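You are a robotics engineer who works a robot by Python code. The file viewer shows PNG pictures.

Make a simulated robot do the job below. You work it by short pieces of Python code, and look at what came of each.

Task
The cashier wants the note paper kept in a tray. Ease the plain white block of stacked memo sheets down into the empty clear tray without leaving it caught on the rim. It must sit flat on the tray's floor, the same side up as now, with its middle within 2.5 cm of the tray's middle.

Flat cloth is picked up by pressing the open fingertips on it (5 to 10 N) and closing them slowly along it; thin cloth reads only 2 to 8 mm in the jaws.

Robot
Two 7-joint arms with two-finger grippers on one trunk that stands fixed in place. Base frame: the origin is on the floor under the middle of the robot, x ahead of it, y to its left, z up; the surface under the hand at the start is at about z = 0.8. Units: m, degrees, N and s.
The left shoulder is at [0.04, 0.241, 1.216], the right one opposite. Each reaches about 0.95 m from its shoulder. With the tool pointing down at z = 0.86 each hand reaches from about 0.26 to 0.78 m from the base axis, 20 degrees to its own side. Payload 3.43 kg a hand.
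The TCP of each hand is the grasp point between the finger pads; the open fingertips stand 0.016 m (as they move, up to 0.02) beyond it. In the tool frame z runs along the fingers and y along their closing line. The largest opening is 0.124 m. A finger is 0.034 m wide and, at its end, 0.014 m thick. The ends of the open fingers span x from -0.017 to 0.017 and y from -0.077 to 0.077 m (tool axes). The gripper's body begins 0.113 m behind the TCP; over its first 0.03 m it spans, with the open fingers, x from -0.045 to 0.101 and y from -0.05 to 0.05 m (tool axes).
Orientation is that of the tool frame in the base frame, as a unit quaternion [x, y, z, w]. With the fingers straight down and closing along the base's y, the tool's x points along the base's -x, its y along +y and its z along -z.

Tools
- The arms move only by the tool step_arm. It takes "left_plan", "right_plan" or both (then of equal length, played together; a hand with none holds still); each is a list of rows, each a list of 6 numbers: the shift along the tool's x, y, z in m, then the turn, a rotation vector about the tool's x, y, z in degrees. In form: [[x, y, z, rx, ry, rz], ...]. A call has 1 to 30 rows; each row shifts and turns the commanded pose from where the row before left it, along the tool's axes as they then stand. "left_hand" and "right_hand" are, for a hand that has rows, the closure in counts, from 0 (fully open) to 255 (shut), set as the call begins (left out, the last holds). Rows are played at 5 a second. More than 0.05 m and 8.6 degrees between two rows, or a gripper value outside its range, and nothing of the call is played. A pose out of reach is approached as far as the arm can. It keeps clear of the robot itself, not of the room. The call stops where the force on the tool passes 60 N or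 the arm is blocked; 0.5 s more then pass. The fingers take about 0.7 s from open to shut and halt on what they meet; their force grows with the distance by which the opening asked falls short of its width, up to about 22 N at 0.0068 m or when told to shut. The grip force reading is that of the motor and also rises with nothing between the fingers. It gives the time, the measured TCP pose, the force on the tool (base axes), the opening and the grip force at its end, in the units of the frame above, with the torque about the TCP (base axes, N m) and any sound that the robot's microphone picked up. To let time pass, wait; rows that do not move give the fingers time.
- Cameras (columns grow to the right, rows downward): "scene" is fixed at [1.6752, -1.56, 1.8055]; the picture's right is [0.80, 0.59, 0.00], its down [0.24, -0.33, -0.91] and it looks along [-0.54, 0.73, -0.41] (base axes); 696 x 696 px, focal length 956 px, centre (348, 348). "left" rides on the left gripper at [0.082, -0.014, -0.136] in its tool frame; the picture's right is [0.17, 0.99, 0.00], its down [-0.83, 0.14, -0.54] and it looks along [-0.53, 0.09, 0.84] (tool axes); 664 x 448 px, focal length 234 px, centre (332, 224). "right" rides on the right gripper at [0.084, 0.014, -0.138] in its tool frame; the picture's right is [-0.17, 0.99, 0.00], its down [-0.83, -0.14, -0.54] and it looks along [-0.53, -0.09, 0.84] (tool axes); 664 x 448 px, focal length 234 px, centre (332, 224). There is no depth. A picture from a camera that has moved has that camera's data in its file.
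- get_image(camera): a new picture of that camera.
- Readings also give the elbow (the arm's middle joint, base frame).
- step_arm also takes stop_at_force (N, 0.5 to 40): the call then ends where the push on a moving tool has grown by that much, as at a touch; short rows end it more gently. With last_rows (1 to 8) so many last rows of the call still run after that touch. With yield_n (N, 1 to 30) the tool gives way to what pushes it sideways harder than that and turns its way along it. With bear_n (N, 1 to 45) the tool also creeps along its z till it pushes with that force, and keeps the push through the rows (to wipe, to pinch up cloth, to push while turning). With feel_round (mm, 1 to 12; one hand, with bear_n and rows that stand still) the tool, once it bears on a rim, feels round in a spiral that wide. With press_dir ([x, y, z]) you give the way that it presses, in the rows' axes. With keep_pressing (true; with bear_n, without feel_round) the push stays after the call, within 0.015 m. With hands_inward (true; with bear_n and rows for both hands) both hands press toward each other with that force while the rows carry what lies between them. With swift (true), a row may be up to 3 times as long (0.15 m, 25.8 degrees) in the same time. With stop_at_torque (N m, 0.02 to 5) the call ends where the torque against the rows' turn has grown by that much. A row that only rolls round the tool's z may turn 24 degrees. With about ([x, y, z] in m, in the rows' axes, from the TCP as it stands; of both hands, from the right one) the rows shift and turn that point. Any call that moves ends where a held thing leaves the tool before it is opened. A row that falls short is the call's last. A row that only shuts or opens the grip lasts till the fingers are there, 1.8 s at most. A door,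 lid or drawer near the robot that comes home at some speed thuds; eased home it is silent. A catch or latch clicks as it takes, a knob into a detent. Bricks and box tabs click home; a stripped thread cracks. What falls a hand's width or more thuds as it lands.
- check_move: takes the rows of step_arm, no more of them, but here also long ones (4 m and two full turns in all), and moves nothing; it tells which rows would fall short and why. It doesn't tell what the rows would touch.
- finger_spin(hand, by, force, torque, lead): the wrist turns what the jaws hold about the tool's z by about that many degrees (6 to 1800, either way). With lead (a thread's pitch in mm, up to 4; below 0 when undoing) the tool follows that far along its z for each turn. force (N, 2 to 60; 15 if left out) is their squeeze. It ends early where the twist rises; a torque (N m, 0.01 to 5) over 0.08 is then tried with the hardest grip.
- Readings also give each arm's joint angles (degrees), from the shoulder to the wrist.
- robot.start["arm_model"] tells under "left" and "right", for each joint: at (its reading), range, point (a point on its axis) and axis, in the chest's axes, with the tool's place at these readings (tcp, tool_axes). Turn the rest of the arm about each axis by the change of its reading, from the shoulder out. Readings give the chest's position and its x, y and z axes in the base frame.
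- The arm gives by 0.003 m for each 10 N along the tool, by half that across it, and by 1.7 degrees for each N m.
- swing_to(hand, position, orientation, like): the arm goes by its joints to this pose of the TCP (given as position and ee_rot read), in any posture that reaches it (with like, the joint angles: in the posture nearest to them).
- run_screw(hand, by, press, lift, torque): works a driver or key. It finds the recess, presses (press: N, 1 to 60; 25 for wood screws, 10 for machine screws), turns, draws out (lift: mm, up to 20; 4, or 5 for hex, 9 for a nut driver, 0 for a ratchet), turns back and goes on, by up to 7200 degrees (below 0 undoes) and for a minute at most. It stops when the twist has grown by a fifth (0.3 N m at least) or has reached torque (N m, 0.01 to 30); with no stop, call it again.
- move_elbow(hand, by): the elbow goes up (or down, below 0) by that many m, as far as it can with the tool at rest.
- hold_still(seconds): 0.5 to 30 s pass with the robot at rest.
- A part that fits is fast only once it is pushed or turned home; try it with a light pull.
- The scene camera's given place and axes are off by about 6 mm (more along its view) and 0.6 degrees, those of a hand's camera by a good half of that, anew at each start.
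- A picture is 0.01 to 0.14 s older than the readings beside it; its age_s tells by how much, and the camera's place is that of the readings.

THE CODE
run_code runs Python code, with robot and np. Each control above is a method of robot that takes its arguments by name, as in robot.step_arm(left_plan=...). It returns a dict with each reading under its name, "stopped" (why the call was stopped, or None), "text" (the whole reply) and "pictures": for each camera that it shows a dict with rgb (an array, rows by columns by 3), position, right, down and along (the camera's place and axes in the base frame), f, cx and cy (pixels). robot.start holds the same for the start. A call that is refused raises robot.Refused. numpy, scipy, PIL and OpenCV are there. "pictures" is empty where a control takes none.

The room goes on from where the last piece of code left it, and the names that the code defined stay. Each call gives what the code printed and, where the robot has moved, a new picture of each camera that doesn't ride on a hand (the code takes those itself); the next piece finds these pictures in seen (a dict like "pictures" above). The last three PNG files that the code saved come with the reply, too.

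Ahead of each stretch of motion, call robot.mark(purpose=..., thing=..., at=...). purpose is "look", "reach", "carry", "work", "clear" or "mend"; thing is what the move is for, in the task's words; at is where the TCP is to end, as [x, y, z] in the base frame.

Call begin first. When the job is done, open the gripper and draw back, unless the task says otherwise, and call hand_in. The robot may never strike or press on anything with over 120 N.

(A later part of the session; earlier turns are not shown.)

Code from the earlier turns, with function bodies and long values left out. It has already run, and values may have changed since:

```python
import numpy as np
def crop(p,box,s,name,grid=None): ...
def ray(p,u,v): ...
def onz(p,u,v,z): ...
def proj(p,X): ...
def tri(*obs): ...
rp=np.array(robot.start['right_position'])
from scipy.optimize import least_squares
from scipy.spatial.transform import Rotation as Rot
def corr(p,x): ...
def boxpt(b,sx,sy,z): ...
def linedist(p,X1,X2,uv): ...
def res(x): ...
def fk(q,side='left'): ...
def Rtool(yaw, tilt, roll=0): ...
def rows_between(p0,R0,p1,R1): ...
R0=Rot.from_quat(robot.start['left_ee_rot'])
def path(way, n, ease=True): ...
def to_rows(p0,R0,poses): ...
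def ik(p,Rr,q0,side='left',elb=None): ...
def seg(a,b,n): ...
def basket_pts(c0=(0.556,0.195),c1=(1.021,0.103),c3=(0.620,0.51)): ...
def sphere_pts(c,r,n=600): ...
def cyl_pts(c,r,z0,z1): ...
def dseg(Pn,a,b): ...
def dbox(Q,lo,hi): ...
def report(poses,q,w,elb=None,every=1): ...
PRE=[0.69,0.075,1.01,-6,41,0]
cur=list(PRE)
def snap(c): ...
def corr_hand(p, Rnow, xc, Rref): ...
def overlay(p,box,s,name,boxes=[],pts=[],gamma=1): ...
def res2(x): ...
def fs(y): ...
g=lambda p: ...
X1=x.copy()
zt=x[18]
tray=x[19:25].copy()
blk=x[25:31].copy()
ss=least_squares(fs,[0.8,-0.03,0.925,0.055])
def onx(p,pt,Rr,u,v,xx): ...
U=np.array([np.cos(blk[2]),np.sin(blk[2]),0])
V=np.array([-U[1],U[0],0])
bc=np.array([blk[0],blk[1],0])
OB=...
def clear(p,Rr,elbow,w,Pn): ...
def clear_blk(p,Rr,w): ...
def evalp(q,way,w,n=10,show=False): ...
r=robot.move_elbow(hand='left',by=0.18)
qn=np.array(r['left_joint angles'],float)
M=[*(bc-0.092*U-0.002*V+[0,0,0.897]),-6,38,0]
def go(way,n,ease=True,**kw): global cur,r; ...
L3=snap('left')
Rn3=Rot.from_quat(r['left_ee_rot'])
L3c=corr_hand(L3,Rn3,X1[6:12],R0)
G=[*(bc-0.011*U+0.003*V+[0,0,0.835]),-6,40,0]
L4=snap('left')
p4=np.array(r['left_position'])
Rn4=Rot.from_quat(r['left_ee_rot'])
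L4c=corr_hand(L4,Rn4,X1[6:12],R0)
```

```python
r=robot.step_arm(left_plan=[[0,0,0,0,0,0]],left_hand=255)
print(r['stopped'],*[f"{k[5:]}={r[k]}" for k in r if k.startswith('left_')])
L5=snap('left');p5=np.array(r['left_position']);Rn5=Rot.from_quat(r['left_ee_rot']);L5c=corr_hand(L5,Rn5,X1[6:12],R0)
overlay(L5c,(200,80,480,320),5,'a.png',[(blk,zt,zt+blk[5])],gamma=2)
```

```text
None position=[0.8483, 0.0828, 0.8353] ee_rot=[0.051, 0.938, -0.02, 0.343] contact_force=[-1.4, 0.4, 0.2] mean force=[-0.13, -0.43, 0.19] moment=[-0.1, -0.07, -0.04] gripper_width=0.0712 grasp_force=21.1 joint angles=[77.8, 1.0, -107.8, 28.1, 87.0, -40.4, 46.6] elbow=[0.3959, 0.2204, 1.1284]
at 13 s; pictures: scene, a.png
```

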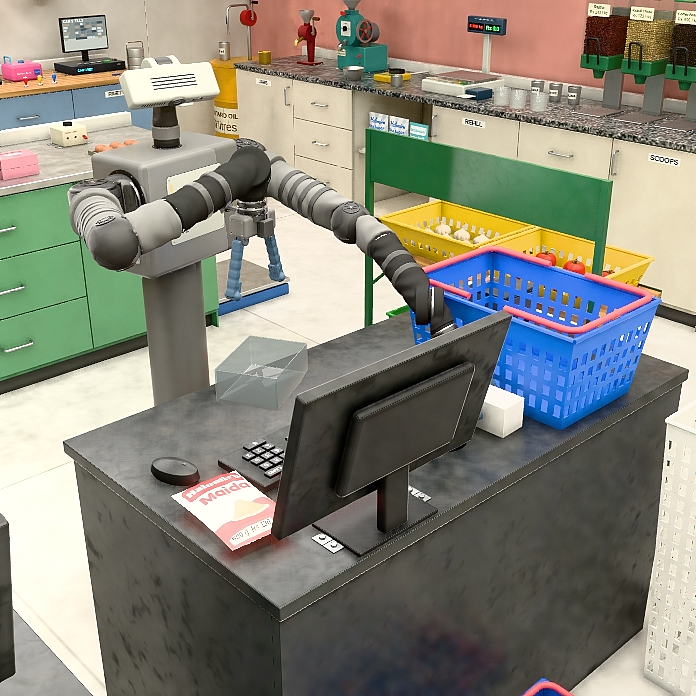

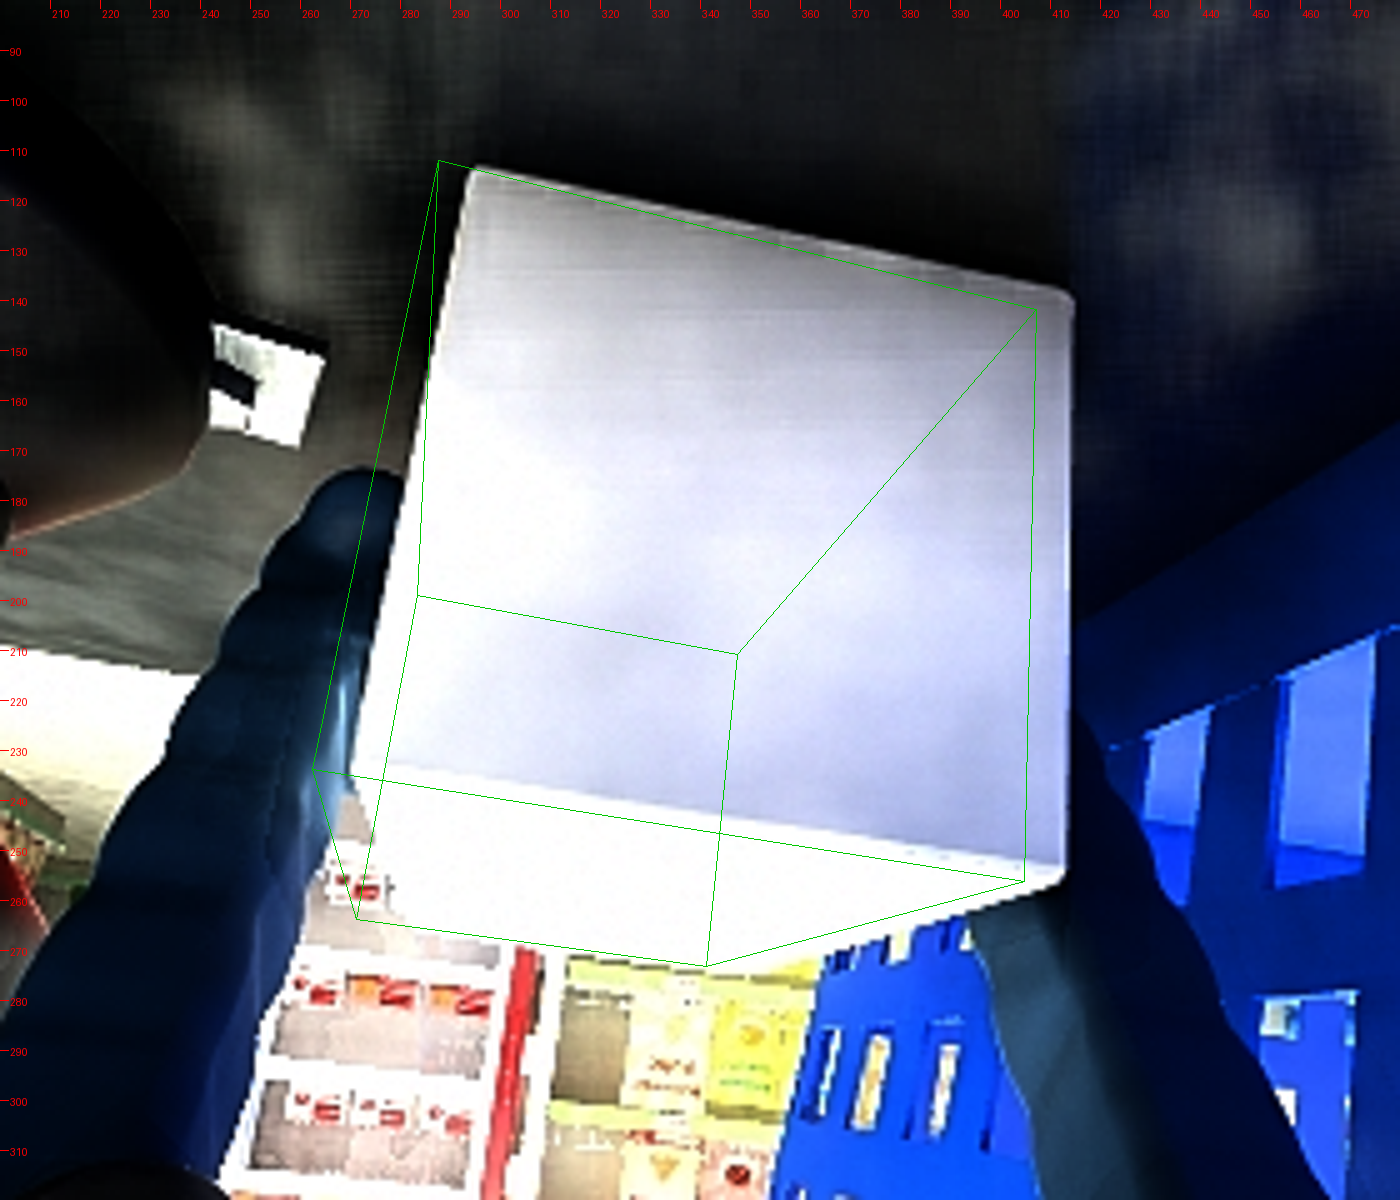

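```python
qn=np.array(r['left_joint angles'],float)
W1=[*(bc-0.028*U+0.003*V+[0,0,0.86]),-6,40,0]
W2=[*(bc-0.11*U-0.004*V+[0,0,0.935]),-6,40,0]
print(evalp(qn,[cur,W1,W2],0.072,9)[0])
TP=[0.352,-0.062,0.84]
robot.mark(purpose='carry',thing='white block of memo sheets',at=TP)
go([W1,W2],9)
L6=snap('left');p6=np.array(r['left_position']);Rn6=Rot.from_quat(r['left_ee_rot']);L6c=corr_hand(L6,Rn6,X1[6:12],R0)
overlay(L6c,(200,80,480,320),5,'a.png',[],gamma=2)
S6=snap('scene');crop(S6,(380,260,560,440),6,'b.png',10)
```

```text
[[16, 9, 45, 20, 19], [12, 23, 41, 108, 118]]
None position=[0.7485, 0.0951, 0.9363] ee_rot=[0.05, 0.938, -0.017, 0.342] contact_force=[-1.1, 0.2, -2.4] moment=[0.0, 0.07, -0.01] gripper_width=0.0712 grasp_force=21.6 joint angles=[96.9, 21.5, -116.1, 80.6, 74.1, -55.6, 87.3] elbow=[0.39, 0.3474, 1.2426] aim [ 0.7487  0.0951  0.935  -6.     40.      0.    ] 0.0, 1.0]]
at 15 s; pictures: scene, a.png, b.png
```

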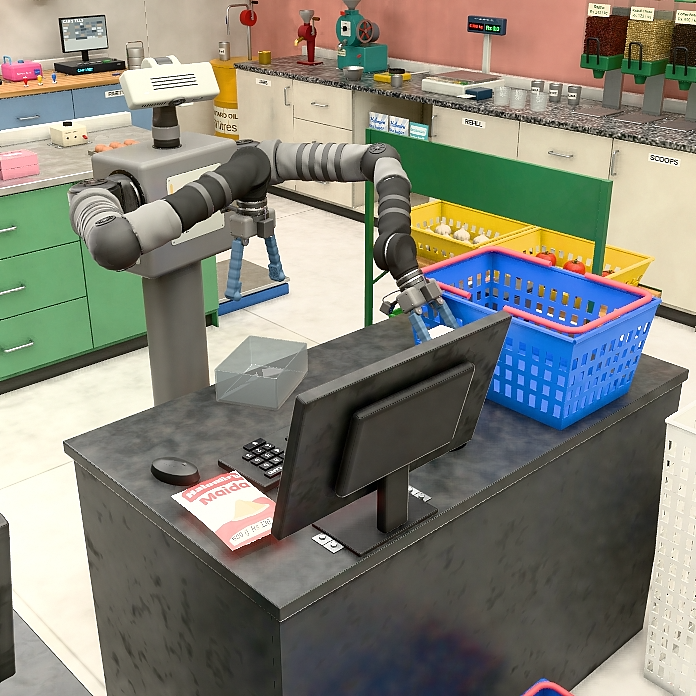

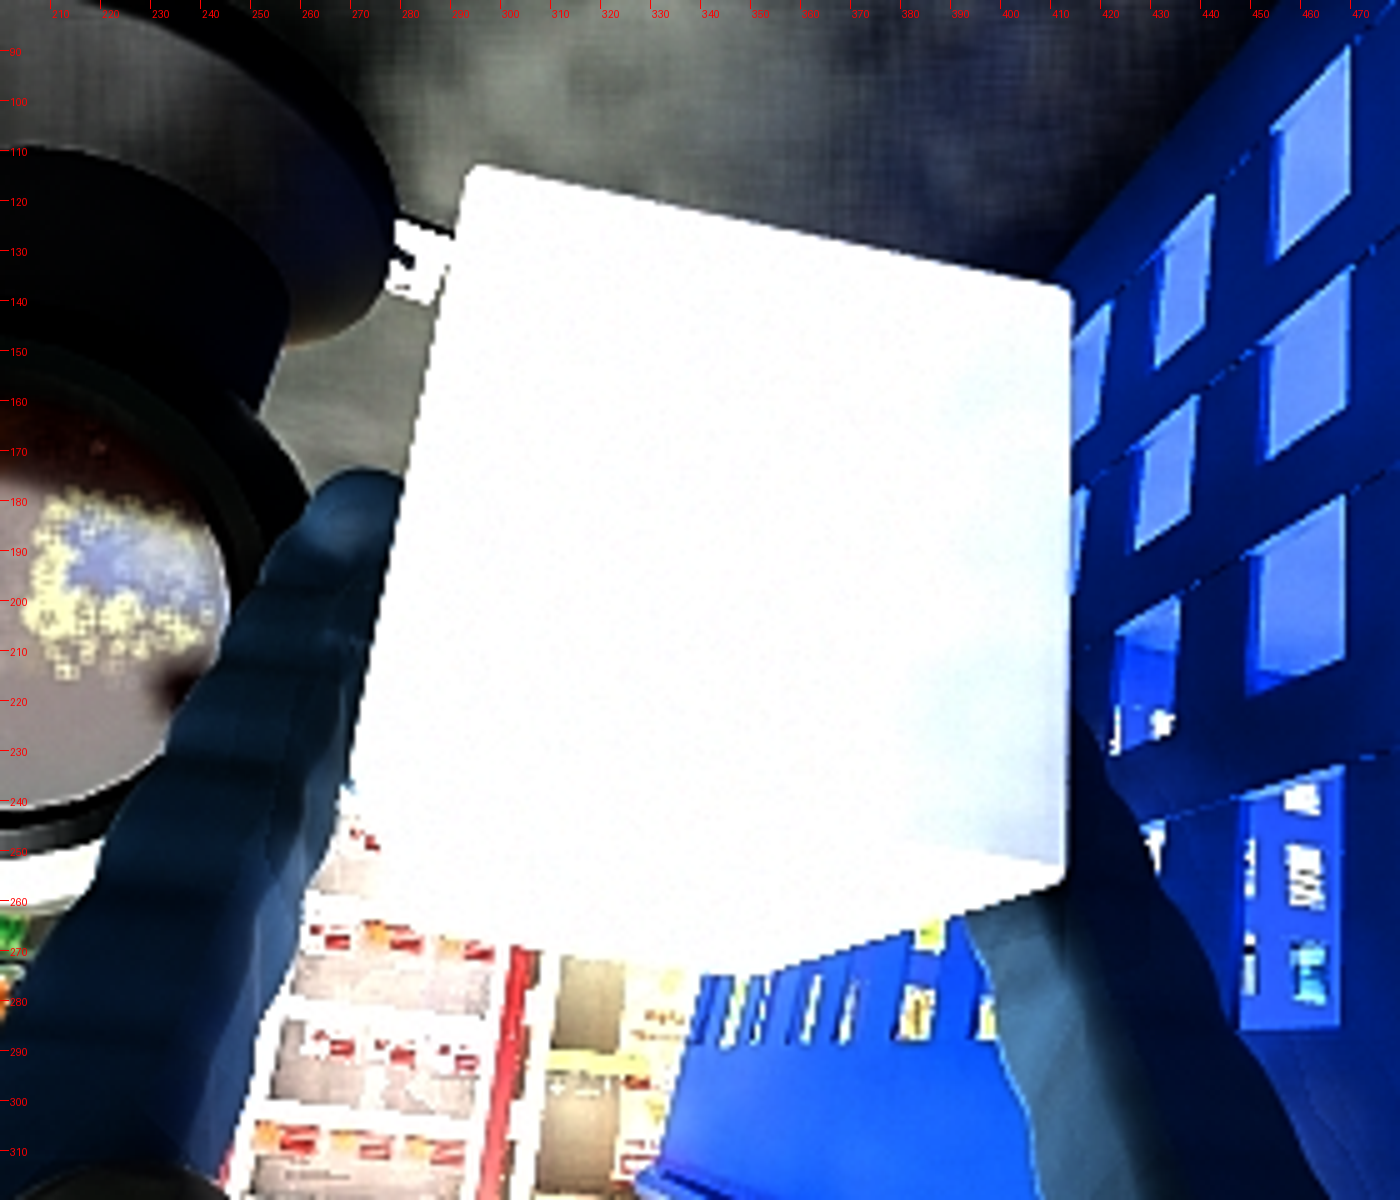

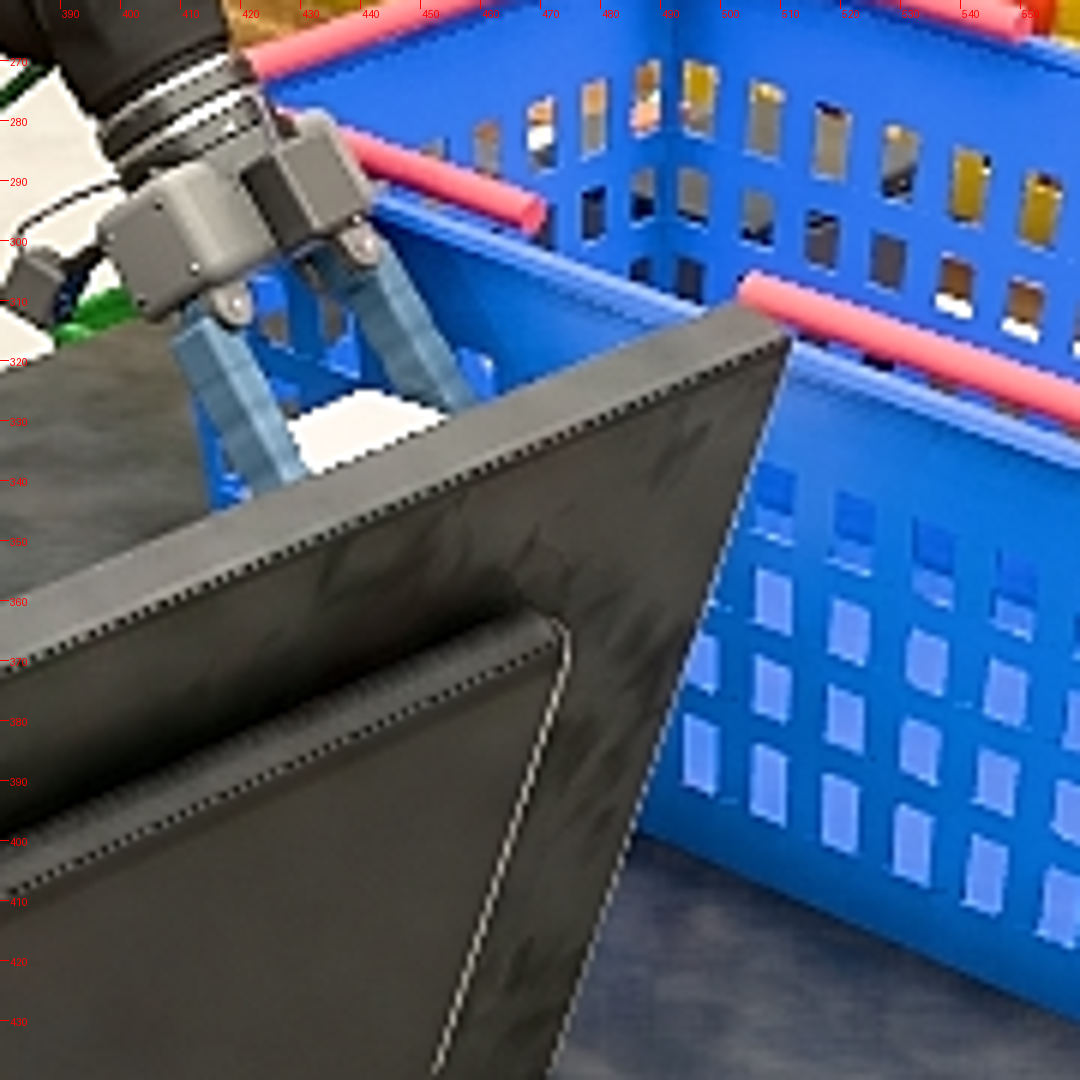

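```python
def blkcorner(y,sx,sy,sz):
    return y[:3]+Rot.from_euler('zyx',y[3:6],degrees=True).apply(np.array([sx*blk[3],sy*y[6],sz*blk[5]])/2)
obs=[((-1,-1,-1),(294,112.3)),((-1,1,-1),(414.7,137.8)),((-1,1,1),(413,256.5)),((-1,-1,1),(269,235)),((1,-1,1),(279.5,265.5)),((1,1,1),(351,274.8))]
y0=np.r_[p6+[0.011,0,-0.005],-7,0,0,0.0696]
f=lambda y:np.r_[np.concatenate([proj(L6c,blkcorner(y,*c))-uv for c,uv in obs]),(y[6]-0.0696)/0.001]
sb=least_squares(f,y0);print(sb.x,np.round(sb.fun,1),sb.x[:3]-p6)
Hc=Rn6.inv().apply(sb.x[:3]-p6);HR=Rn6.inv()*Rot.from_euler('zyx',sb.x[3:6],degrees=True)
print('in tool',Hc)
tyaw=np.degrees(tray[2])-90
dy=-7.5-(-6)
dy=sb.x[3]+6
yawT=tyaw-dy
off=Rtool(yawT,40).apply(Hc);print('yawT',yawT,'off',off)
HOV=[tray[0]-off[0],tray[1]-off[1],0.935,yawT,40,0];print(HOV)
C1=[0.66,0.078,0.955,-10,40,0];C2=[0.55,0.04,0.96,-29,40,0];C3=[0.43,-0.02,0.952,-57,40,0]
qn=np.array(r['left_joint angles'],float)
Rr0=Rot.from_quat(robot.start['right_ee_rot'])
def boxs(lo,hi,n=7):
    return np.stack(np.meshgrid(*[np.linspace(a,b,n) for a,b in zip(lo,hi)]),-1).reshape(-1,3)
RH=rp+Rr0.apply(np.vstack([boxs([-.017,.05,-.05],[.017,.077,.018]),boxs([-.017,.03,-.113],[.017,.062,-.05]),boxs([-.017,-.077,-.113],[.017,-.04,.018]),boxs([-.045,-.052,-.16],[.101,.052,-.113]),sphere_pts([0,0,-.245],.05,200)]))
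OB['right']=RH
ps=path([cur,C1,C2,C3,HOV],20)
report(ps,qn,0.072)
rows=to_rows(np.array(cur[:3]),Rtool(*cur[3:]),ps);print(np.abs(rows).max(0),np.linalg.norm(np.array(rows)[:,3:],axis=1).max(),robot.check_move(left_plan=rows)['text'])
dn=to_rows(np.array(cur[:3]),Rtool(*cur[3:]),ps+path([HOV,[*HOV[:2],0.835,*HOV[3:]]],5));print(robot.check_move(left_plan=dn)['text'])
```

```text
[ 0.7578  0.0949  0.9309 -8.4162 -0.0514  0.3338  0.0688] [-0.6 -0.1  0.1  0.8  0.6 -0.2 -0.2 -0.2  1.  -0.1 -0.8 -0.1 -0.8] [ 0.0093 -0.0002 -0.0054]
in tool [-0.0036  0.0008  0.0101]
yawT -69.08437070950427 off [ 0.004  -0.0084 -0.0054]
[np.float64(0.3503473102764839), np.float64(-0.06457343347092981), 0.935, np.float64(-69.08437070950427), 40, 0]
0 [0.738 0.094 0.938] [  97   22 -116   83   73  -57   90] elb [0.39 0.35 1.25] bask:19/19/50/73/77 scan:32/138/150/235/245 righ:264/217/195/187/197
1 [0.724 0.091 0.942] [  98   23 -116   87   73  -58   92] elb [0.39 0.36 1.25] bask:24/24/55/78/83 scan:40/149/161/246/256 righ:249/203/184/176/186
2 [0.706 0.088 0.947] [  99   25 -117   92   72  -60   95] elb [0.38 0.37 1.26] bask:29/30/61/85/91 scan:52/163/176/261/271 righ:231/187/171/163/173
3 [0.685 0.084 0.952] [ 101   26 -117   96   71  -62   98] elb [0.38 0.38 1.26] bask:36/37/68/93/101 scan:68/180/194/278/288 righ:210/168/158/150/160
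4 [0.662 0.079 0.955] [ 101   27 -117  101   70  -63  100] elb [0.37 0.39 1.27] bask:44/44/75/104/113 scan:87/198/213/296/306 righ:188/150/147/137/147
5 [0.638 0.072 0.957] [ 102   29 -117  106   68  -64  102] elb [0.37 0.39 1.27] bask:54/51/82/116/125 scan:109/218/234/314/324 righ:166/133/139/126/136
6 [0.613 0.064 0.958] [ 103   30 -117  111   67  -64  101] elb [0.37 0.4  1.27] bask:61/59/89/128/138 scan:134/240/257/333/343 righ:144/120/133/120/130
7 [0.587 0.055 0.959] [ 103   32 -117  116   65  -63   99] elb [0.36 0.41 1.27] bask:70/69/100/139/149 scan:157/260/278/352/362 righ:125/112/128/119/129
8 [0.561 0.045 0.96 ] [ 103   33 -117  120   63  -61   96] elb [0.36 0.42 1.27] bask:82/82/113/151/161 scan:174/276/295/369/379 righ:108/103/119/121/131
9 [0.536 0.034 0.96 ] [ 103   34 -117  123   62  -59   94] elb [0.35 0.42 1.27] bask:97/97/128/163/173 scan:188/288/311/385/395 righ:91/88/107/122/132
10 [0.512 0.023 0.959] [ 103   35 -117  126   61  -57   90] elb [0.35 0.43 1.27] bask:113/113/144/173/183 scan:202/298/325/397/407 righ:76/70/96/124/134
11 [0.488 0.011 0.958] [ 103   35 -117  128   60  -54   86] elb [0.35 0.43 1.27] bask:130/129/160/182/192 scan:217/307/337/408/418 righ:66/55/91/125/135
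12 [ 0.466 -0.001  0.956] [ 103   35 -118  130   59  -52   82] elb [0.35 0.43 1.27] bask:147/144/175/190/200 scan:233/317/349/416/426 righ:61/48/87/124/134
13 [ 0.444 -0.012  0.953] [ 103   34 -118  132   58  -50   79] elb [0.35 0.42 1.27] bask:163/161/192/199/208 scan:251/328/361/424/434 righ:57/41/83/122/132
14 [ 0.423 -0.024  0.951] [ 102   33 -118  133   57  -49   77] elb [0.36 0.42 1.27] bask:181/177/208/210/216 scan:270/339/373/431/441 righ:57/39/80/119/129
15 [ 0.404 -0.034  0.948] [ 101   32 -118  134   56  -49   77] elb [0.36 0.41 1.27] bask:198/192/223/220/223 scan:289/351/385/439/449 righ:61/42/82/116/126
16 [ 0.386 -0.044  0.944] [ 100   30 -117  136   55  -49   77] elb [0.37 0.4  1.26] bask:215/206/236/230/228 scan:306/362/396/445/455 righ:64/42/84/114/124
17 [ 0.371 -0.053  0.94 ] [  99   29 -117  136   54  -50   77] elb [0.37 0.39 1.26] bask:229/218/248/239/231 scan:322/372/406/451/461 righ:65/42/84/112/122
18 [ 0.359 -0.06   0.937] [  99   28 -117  137   53  -51   78] elb [0.38 0.39 1.25] bask:241/228/257/247/233 scan:334/380/414/456/466 righ:66/40/84/111/121
19 [ 0.35  -0.065  0.935] [  98   27 -117  137   52  -52   78] elb [0.38 0.38 1.25] bask:250/235/264/253/232 scan:343/386/420/460/470 righ:65/39/84/111/121
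[0.0165 0.0241 0.0164 3.8159 0.     4.5476] 5.936429506536186 every row is in reach
every row is in reach
at 15 s; pictures: scene
```

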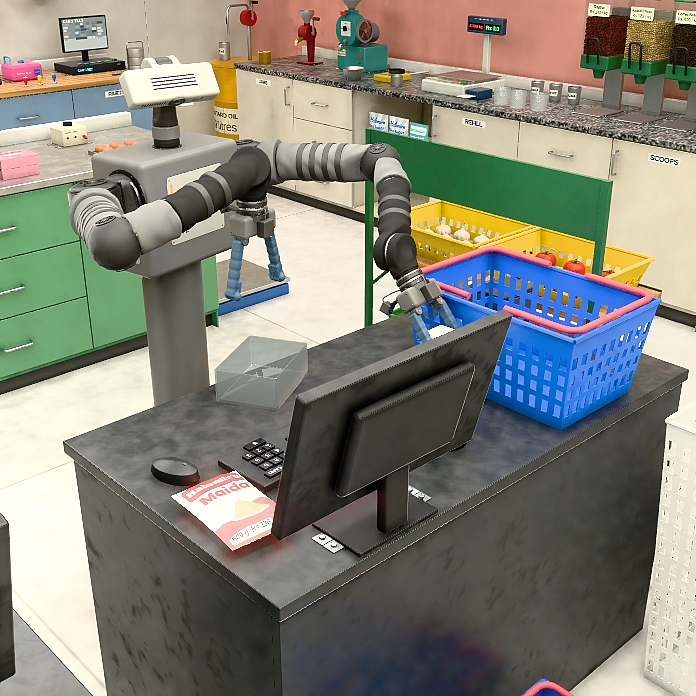

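```python
go([C1,C2,C3,HOV],20)
L7=snap('left');R7=snap('right');S7=snap('scene');p7=np.array(r['left_position']);Rn7=Rot.from_quat(r['left_ee_rot']);L7c=corr_hand(L7,Rn7,X1[6:12],R0);R7c=corr(R7,X1[12:18]);S7c=corr(S7,X1[:6])
def held(p,Rr):
    c=p+Rr.apply(Hc);e=(Rr*HR).as_euler('zyx',degrees=True);print('held centre',c,'ypr',e)
    return (np.r_[c[:2],np.radians(e[0]),blk[3],blk[4]],c[2]-blk[5]/2,c[2]+blk[5]/2)
hb=held(p7,Rn7);tb=(tray,zt,zt+tray[5]);print(tray)
overlay(L7c,(100,0,564,340),3,'a.png',[hb,tb]);overlay(R7c,(240,0,560,230),4,'b.png',[hb,tb]);overlay(S7c,(190,260,350,425),7,'c.png',[hb,tb])
```

```text
None position=[0.3488, -0.0643, 0.9354] ee_rot=[0.535, 0.773, -0.193, 0.283] contact_force=[0.6, -0.9, -3.1] moment=[0.01, 0.0, -0.01] gripper_width=0.0712 grasp_force=21.5 joint angles=[98.3, 26.3, -117.4, 137.6, 51.7, -51.5, 78.9] elbow=[0.3814, 0.3807, 1.2527] aim [  0.3503  -0.0646   0.935  -69.0844  40.       0.    ] 0.0, 1.0]]
held centre [ 0.3528 -0.0727  0.93  ] ypr [-71.6439  -0.4289   0.1629]
[ 0.3544 -0.073   0.3229  0.148   0.1978  0.0783]
at 20 s; pictures: scene, a.png, b.png, c.png
```

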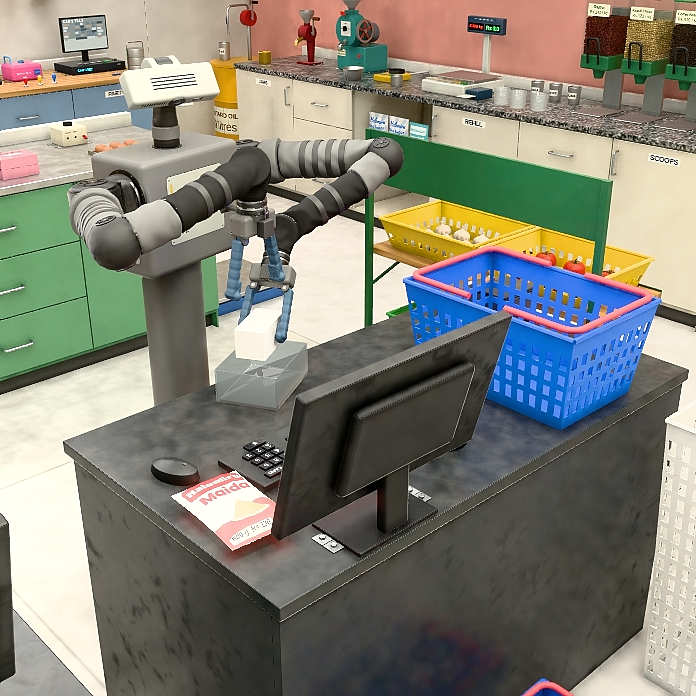

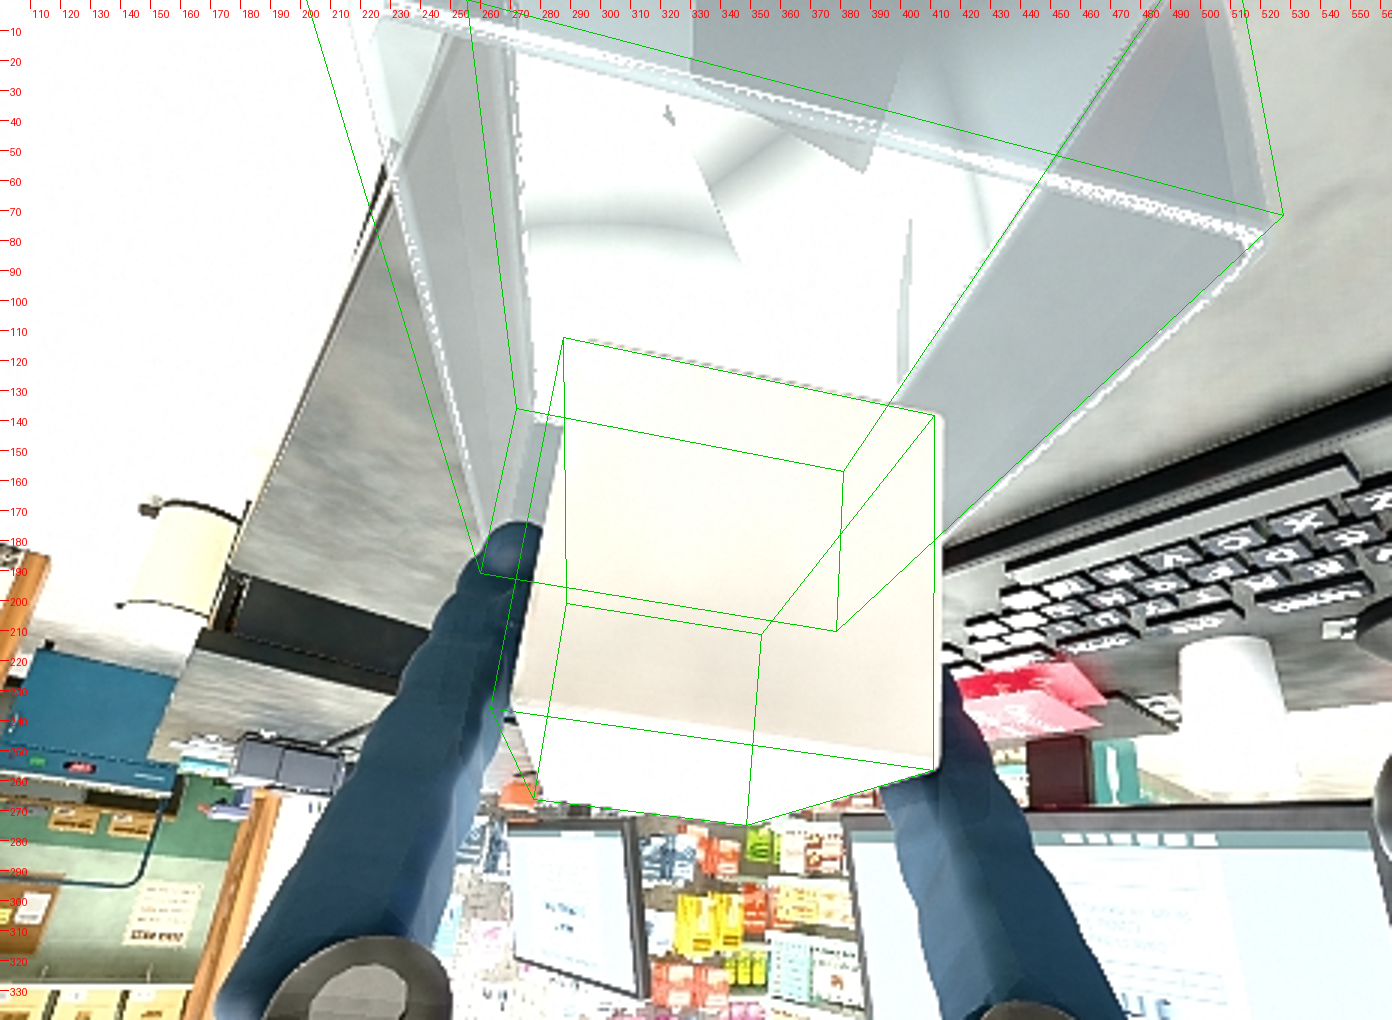

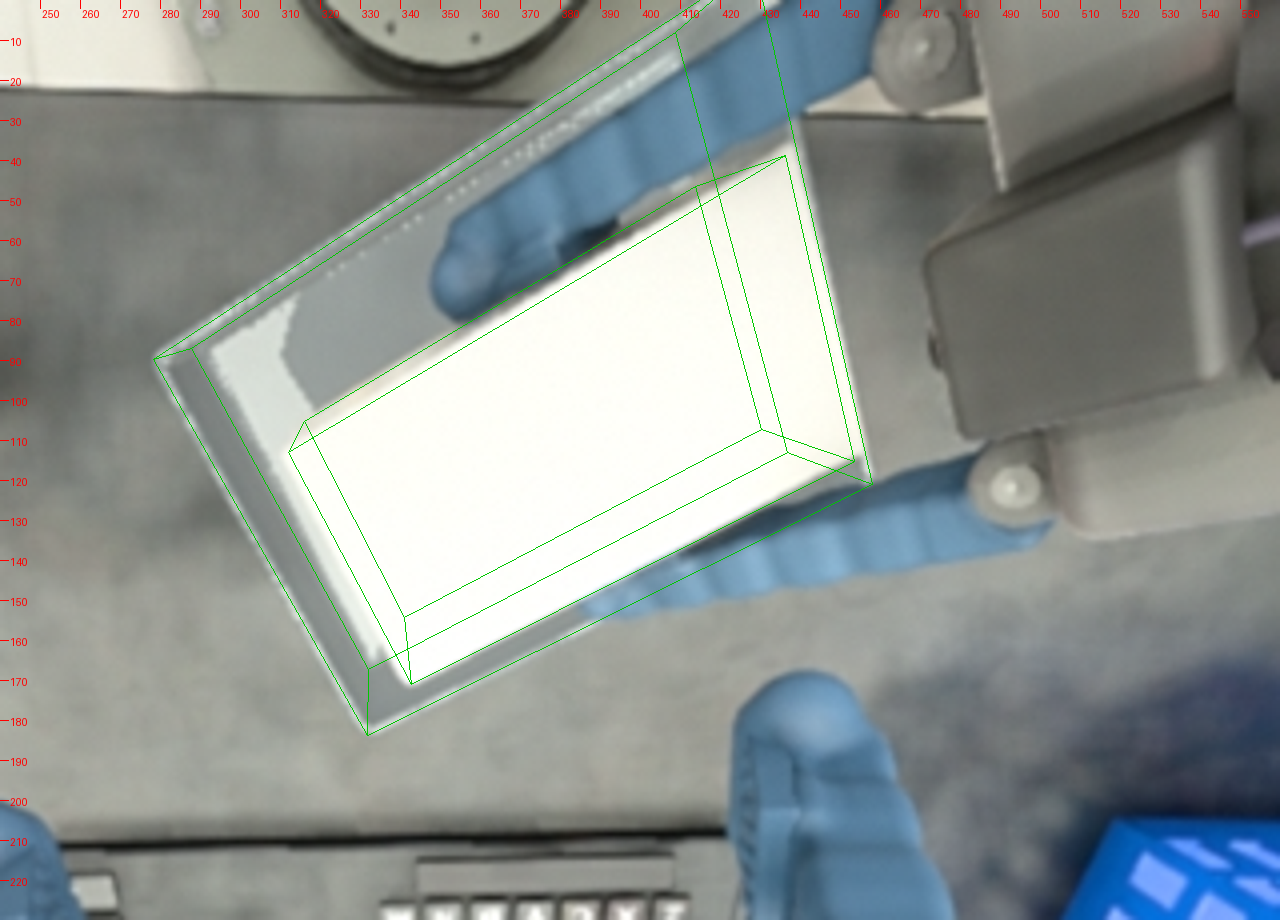

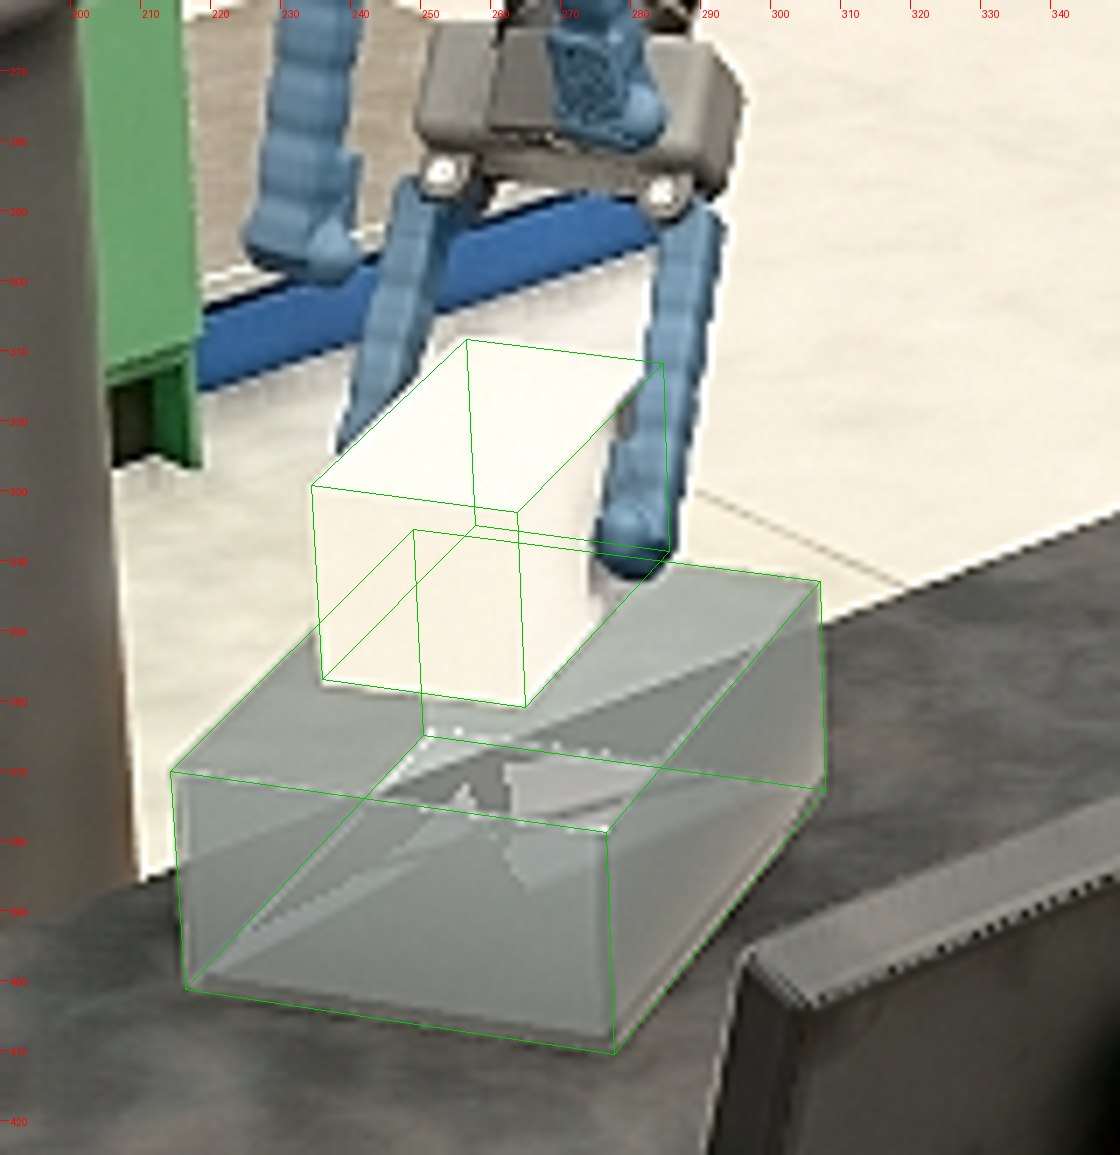

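```python
a=[cur[0]+0.002,cur[1],0.849,*cur[3:]]
go([a],7)
b=[a[0],a[1],0.833,*cur[3:]]
go([b],13,ease=False,stop_at_force=3)
print(r['text'])
R8=snap('right');S8=snap('scene');L8=snap('left');p8=np.array(r['left_position']);Rn8=Rot.from_quat(r['left_ee_rot'])
hb=held(p8,Rn8)
overlay(corr(R8,X1[12:18]),(240,0,560,230),4,'b.png',[hb,tb]);overlay(corr(S8,X1[:6]),(190,290,350,425),7,'c.png',[hb,tb]);overlay(L8,(100,0,564,340),3,'a.png')
```

```text
None position=[0.3507, -0.0636, 0.8492] ee_rot=[0.534, 0.773, -0.192, 0.283] contact_force=[-0.2, 0.3, -2.0] moment=[0.0, 0.02, 0.01] gripper_width=0.0712 grasp_force=21.0 joint angles=[84.8, 26.1, -120.7, 130.8, 38.6, -51.2, 77.4] elbow=[0.38, 0.3803, 1.166] aim [  0.3523  -0.0646   0.849  -69.0844  40.       0.    ] 0]]
stopped in row 9 (left hand): the force on the tool changed by as much as was asked; the commanded pose now lies on the row's line, as far along as the tool got position=[0.3525, -0.066, 0.8404] ee_rot=[0.534, 0.773, -0.194, 0.283] contact_force=[0.0, 0.2, -3.3] moment=[0.0, 0.0, -0.02] gripper_width=0.0712 grasp_force=21.1 joint angles=[83.5, 26.1, -120.8, 129.8, 37.5, -50.6, 77.0] elbow=[0.376, 0.3748, 1.1602] aim [  0.3523  -0.0646   0.833  -69.0844  40.       0.    ] 0.0, 1.0]]
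stopped in row 9 (left hand): the force on the tool changed by as much as was asked; the commanded pose now lies on the row's line, as far along as the tool got
clock: 23.8
left_position: [0.3525, -0.066, 0.8404]
left_ee_rot: [0.534, 0.773, -0.194, 0.283]
left_contact_force: [0.0, 0.2, -3.3]
left_moment: [0.0, 0.0, -0.02]
left_gripper_width: 0.0712
left_grasp_force: 21.1
left_joint angles: [83.5, 26.1, -120.8, 129.8, 37.5, -50.6, 77.0]
left_elbow: [0.376, 0.3748, 1.1602]
right_position: [0.3946, -0.13, 1.0834]
right_ee_rot: [0.0, 1.0, 0.0, 0.0]
right_contact_force: [0.5, 0.9, -0.2]
right_moment: [0.02, 0.0, -0.01]
right_gripper_width: 0.1238
right_grasp_force: 0.0
right_joint angles: [94.6, 39.3, -75.2, 123.2, -123.4, 128.9, -140.5]
right_elbow: [0.3408, -0.4507, 1.25]
left joints allow a turn about the tool's z of: [300.0, -160.0]
chest position: [-0.0002, 0.0003, 1.2149]
chest axes: [[1.0, 0.0, -0.0001], [0.0, 1.0, 0.0], [0.0001, 0.0, 1.0]]
stopped in row 9 (left hand): the force on the tool changed by as much as was asked; the commanded pose now lies on the row's line, as far along as the tool got
held centre [ 0.3565 -0.0744  0.835 ] ypr [-71.588   -0.3454   0.0423]
at 24 s; pictures: scene, b.png, c.png, a.png
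```

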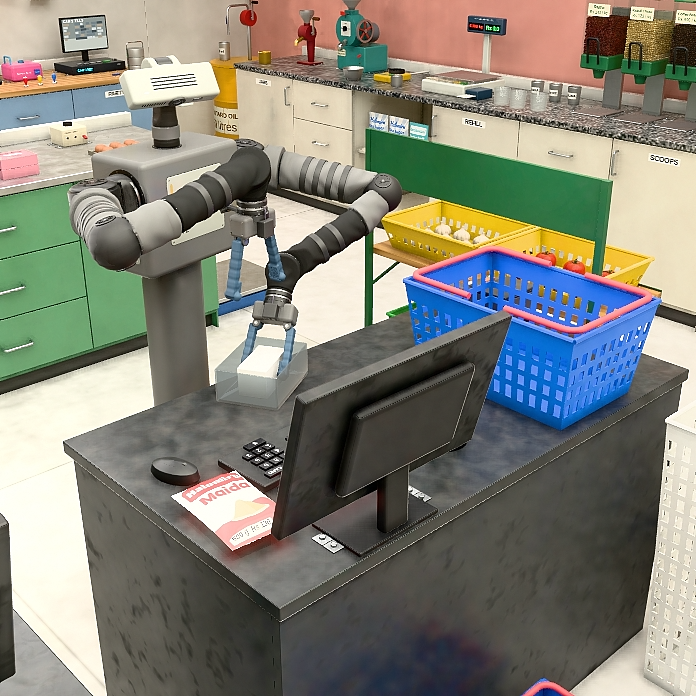

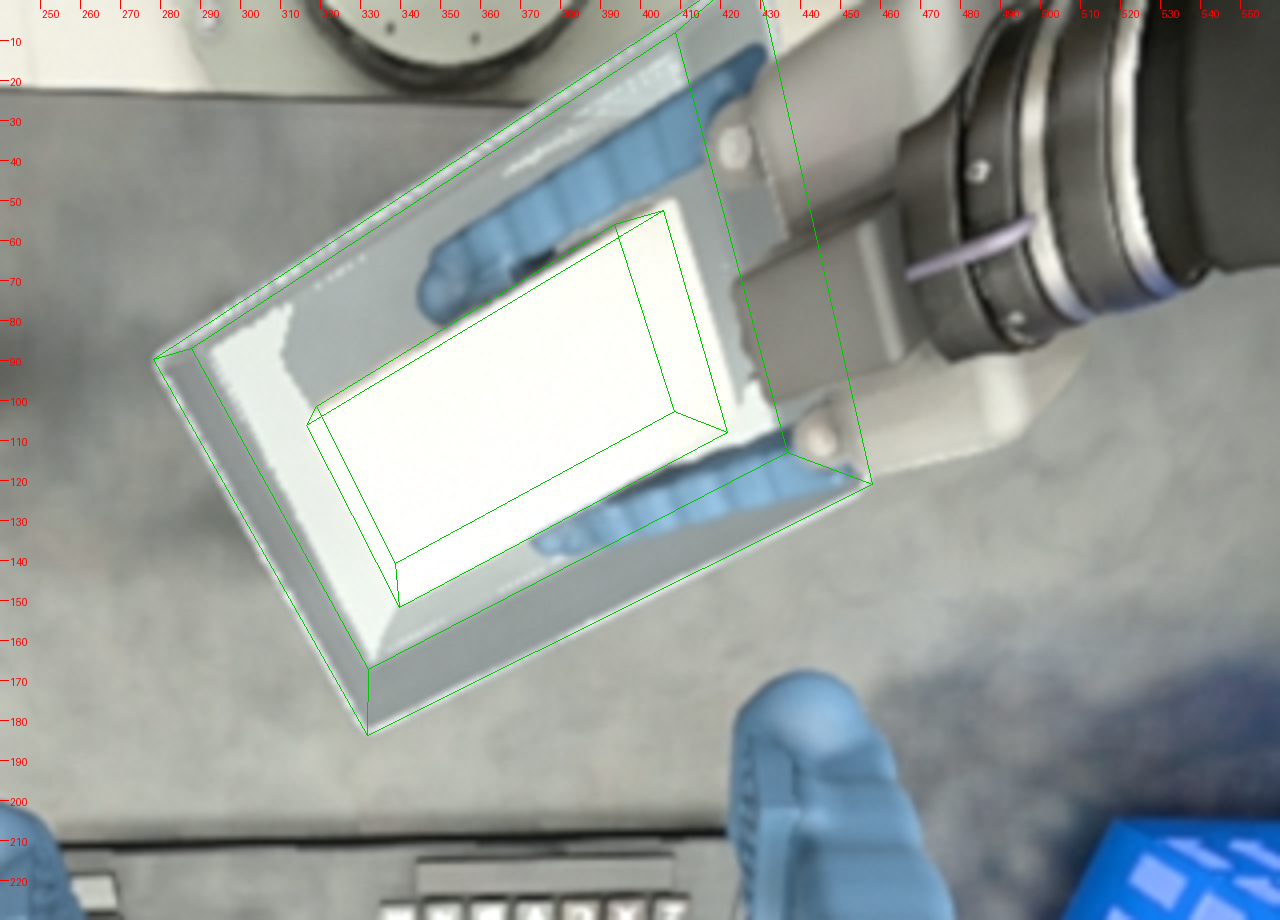

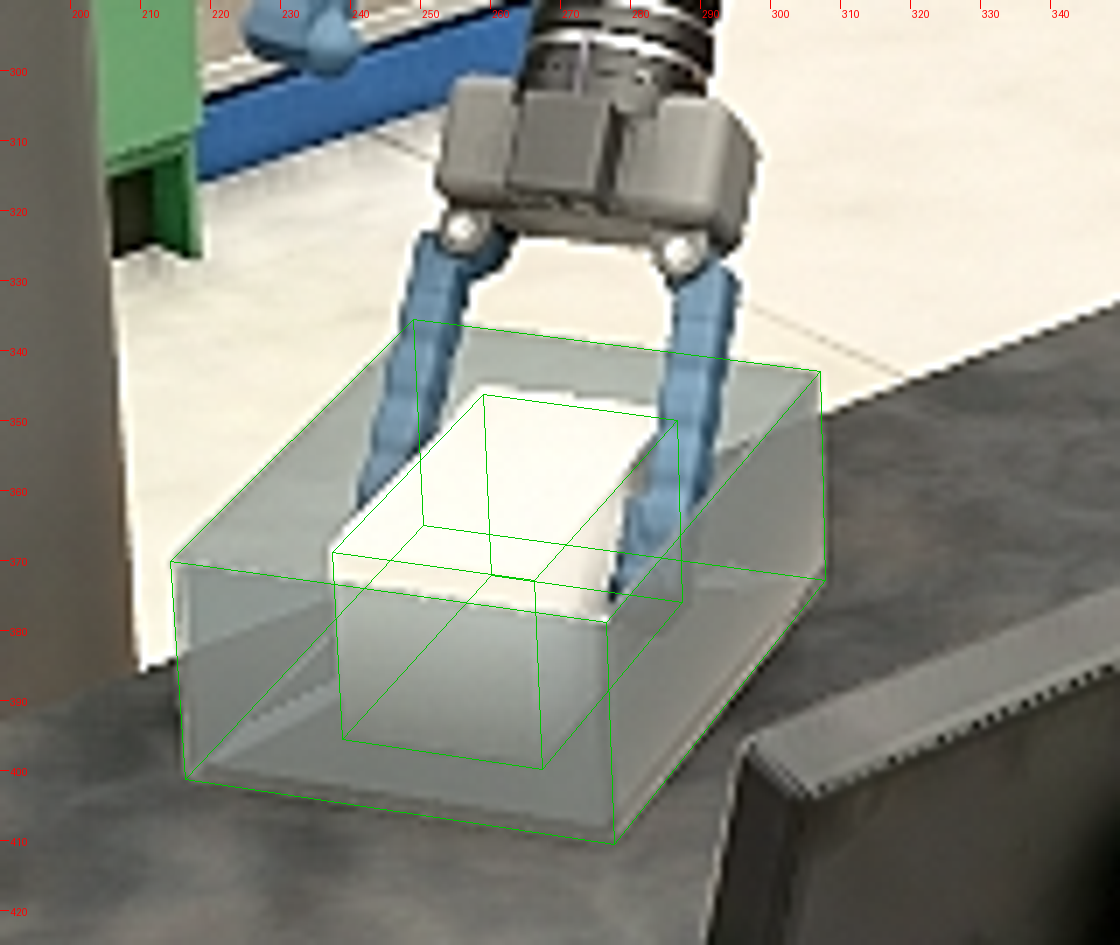

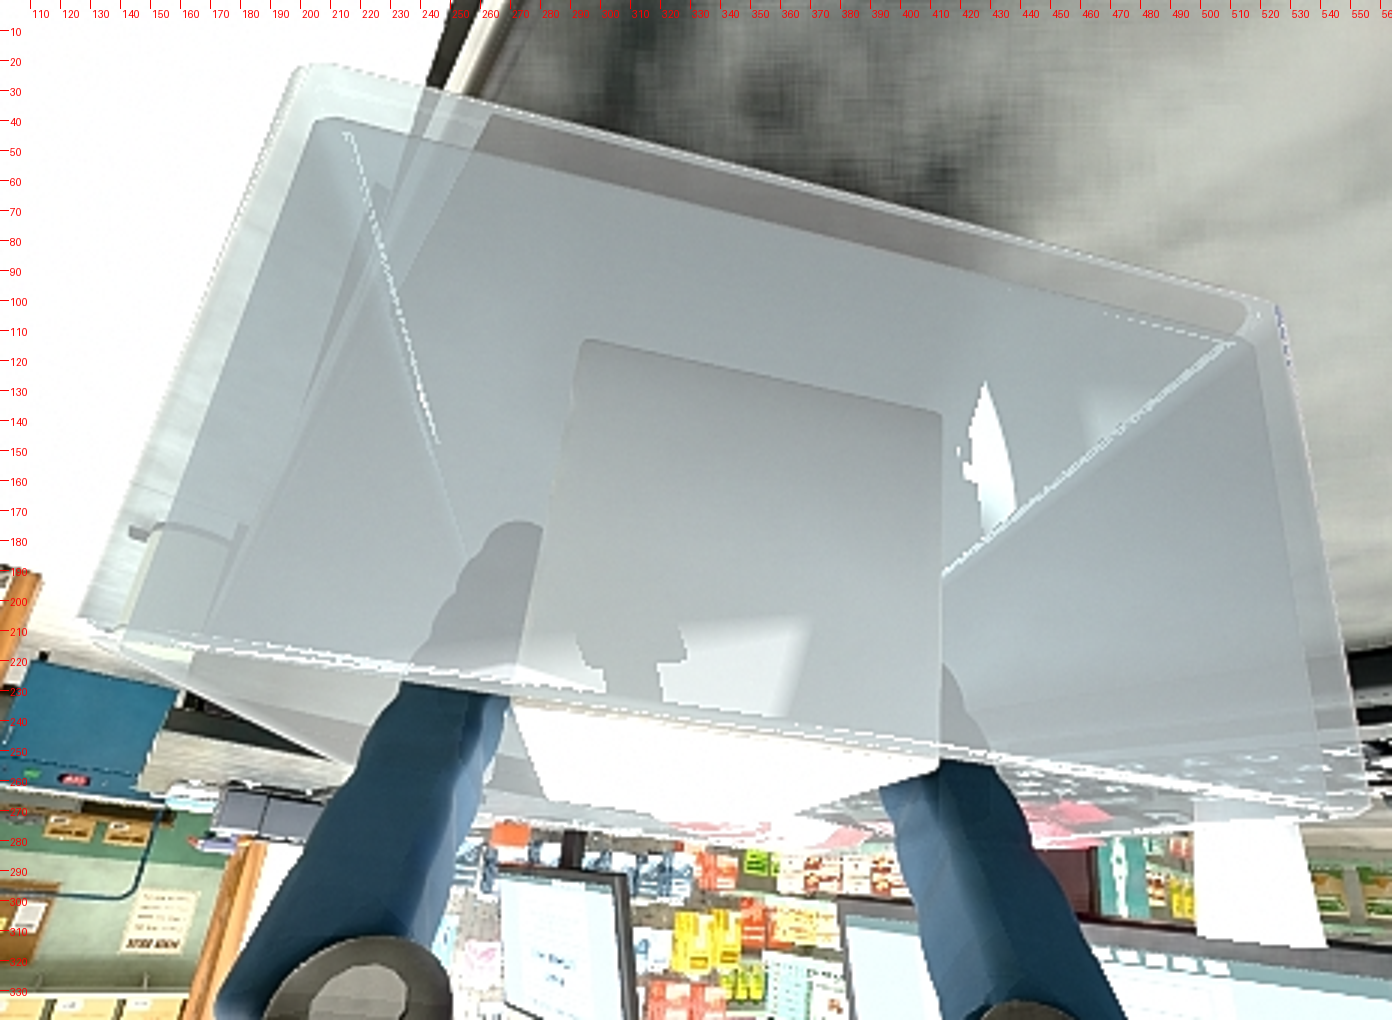

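```python
Rc=Rtool(*cur[3:]);dz=lambda d:[float(v) for v in Rc.inv().apply([0,0,d])]+[0,0,0]
r=robot.step_arm(left_plan=[dz(-0.0008),dz(-0.0007),[0]*6,[0]*6,[0]*6])
print(r['stopped'],*[f"{k[5:]}={r[k]}" for k in r if k.startswith('left_')])
pn=np.array(r['left_position']);qn=np.array(r['left_joint angles'],float)
cur=[*pn,*cur[3:]]
hd=np.array([np.cos(np.radians(cur[3])),np.sin(np.radians(cur[3])),0])
B1=[*(pn-0.045*hd+[0,0,0.08]),*cur[3:]];B2=[0.385,0.055,0.995,-60,34,0]
OB['tray']=np.vstack([seg(boxpt(tray,*a_,z),boxpt(tray,*b_,z),50) for a_,b_ in (((-.95,-.96),(.95,-.96)),((.95,-.96),(.95,.96)),((.95,.96),(-.95,.96)),((-.95,.96),(-.95,-.96))) for z in np.linspace(zt,zt+tray[5],6)])
OB.pop('scanner',None)
report(path([cur,B1,B2],10),qn,0.088);
```

```text
None position=[0.3523, -0.0655, 0.84] ee_rot=[0.533, 0.772, -0.198, 0.283] contact_force=[0.3, 1.0, 2.6] mean force=[-0.04, 0.95, 1.93] moment=[-0.09, 0.16, 0.01] gripper_width=0.0712 grasp_force=21.4 joint angles=[83.3, 26.4, -120.8, 129.7, 37.2, -50.2, 76.8] elbow=[0.3761, 0.3811, 1.1617]
0 [ 0.348 -0.061  0.851] [  85   27 -121  132   39  -52   78] elb [0.38 0.38 1.17] bask:264/247/273/238/196 righ:132/95/140/117/127 tray:8/40/40/132/142
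1 [ 0.343 -0.053  0.868] [  87   28 -120  135   41  -53   78] elb [0.37 0.39 1.18] bask:260/244/271/241/206 righ:122/90/136/124/134 tray:6/59/59/151/161
2 [ 0.338 -0.043  0.889] [  90   30 -120  138   43  -53   78] elb [0.37 0.4  1.2 ] bask:253/240/269/245/220 righ:114/86/131/135/145 tray:5/83/82/175/185
3 [ 0.336 -0.03   0.911] [  94   33 -120  141   46  -52   77] elb [0.36 0.42 1.22] bask:243/234/265/247/236 righ:110/84/128/147/157 tray:12/108/107/200/210
4 [ 0.337 -0.015  0.931] [  99   35 -121  143   49  -50   75] elb [0.35 0.43 1.25] bask:233/228/259/249/248 righ:107/89/131/160/170 tray:31/133/132/224/234
5 [0.343 0.002 0.95 ] [ 104   38 -122  145   54  -48   73] elb [0.34 0.45 1.27] bask:221/219/250/251/258 righ:104/99/137/170/180 tray:48/157/156/248/258
6 [0.353 0.018 0.967] [ 109   40 -123  145   60  -47   70] elb [0.33 0.46 1.3 ] bask:206/207/238/252/262 righ:102/108/144/178/188 tray:65/178/177/270/280
7 [0.366 0.034 0.98 ] [ 114   42 -124  144   66  -45   67] elb [0.31 0.47 1.32] bask:188/196/226/251/261 righ:100/113/149/185/195 tray:78/195/195/287/297
8 [0.377 0.047 0.99 ] [ 118   43 -126  143   71  -44   64] elb [0.3  0.47 1.33] bask:172/186/216/249/259 righ:98/115/152/191/201 tray:88/208/208/300/310
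9 [0.385 0.055 0.995] [ 120   43 -126  143   75  -44   62] elb [0.29 0.47 1.34] bask:162/180/209/248/258 righ:96/116/155/195/205 tray:93/215/216/308/318
at 25 s; pictures: scene
```

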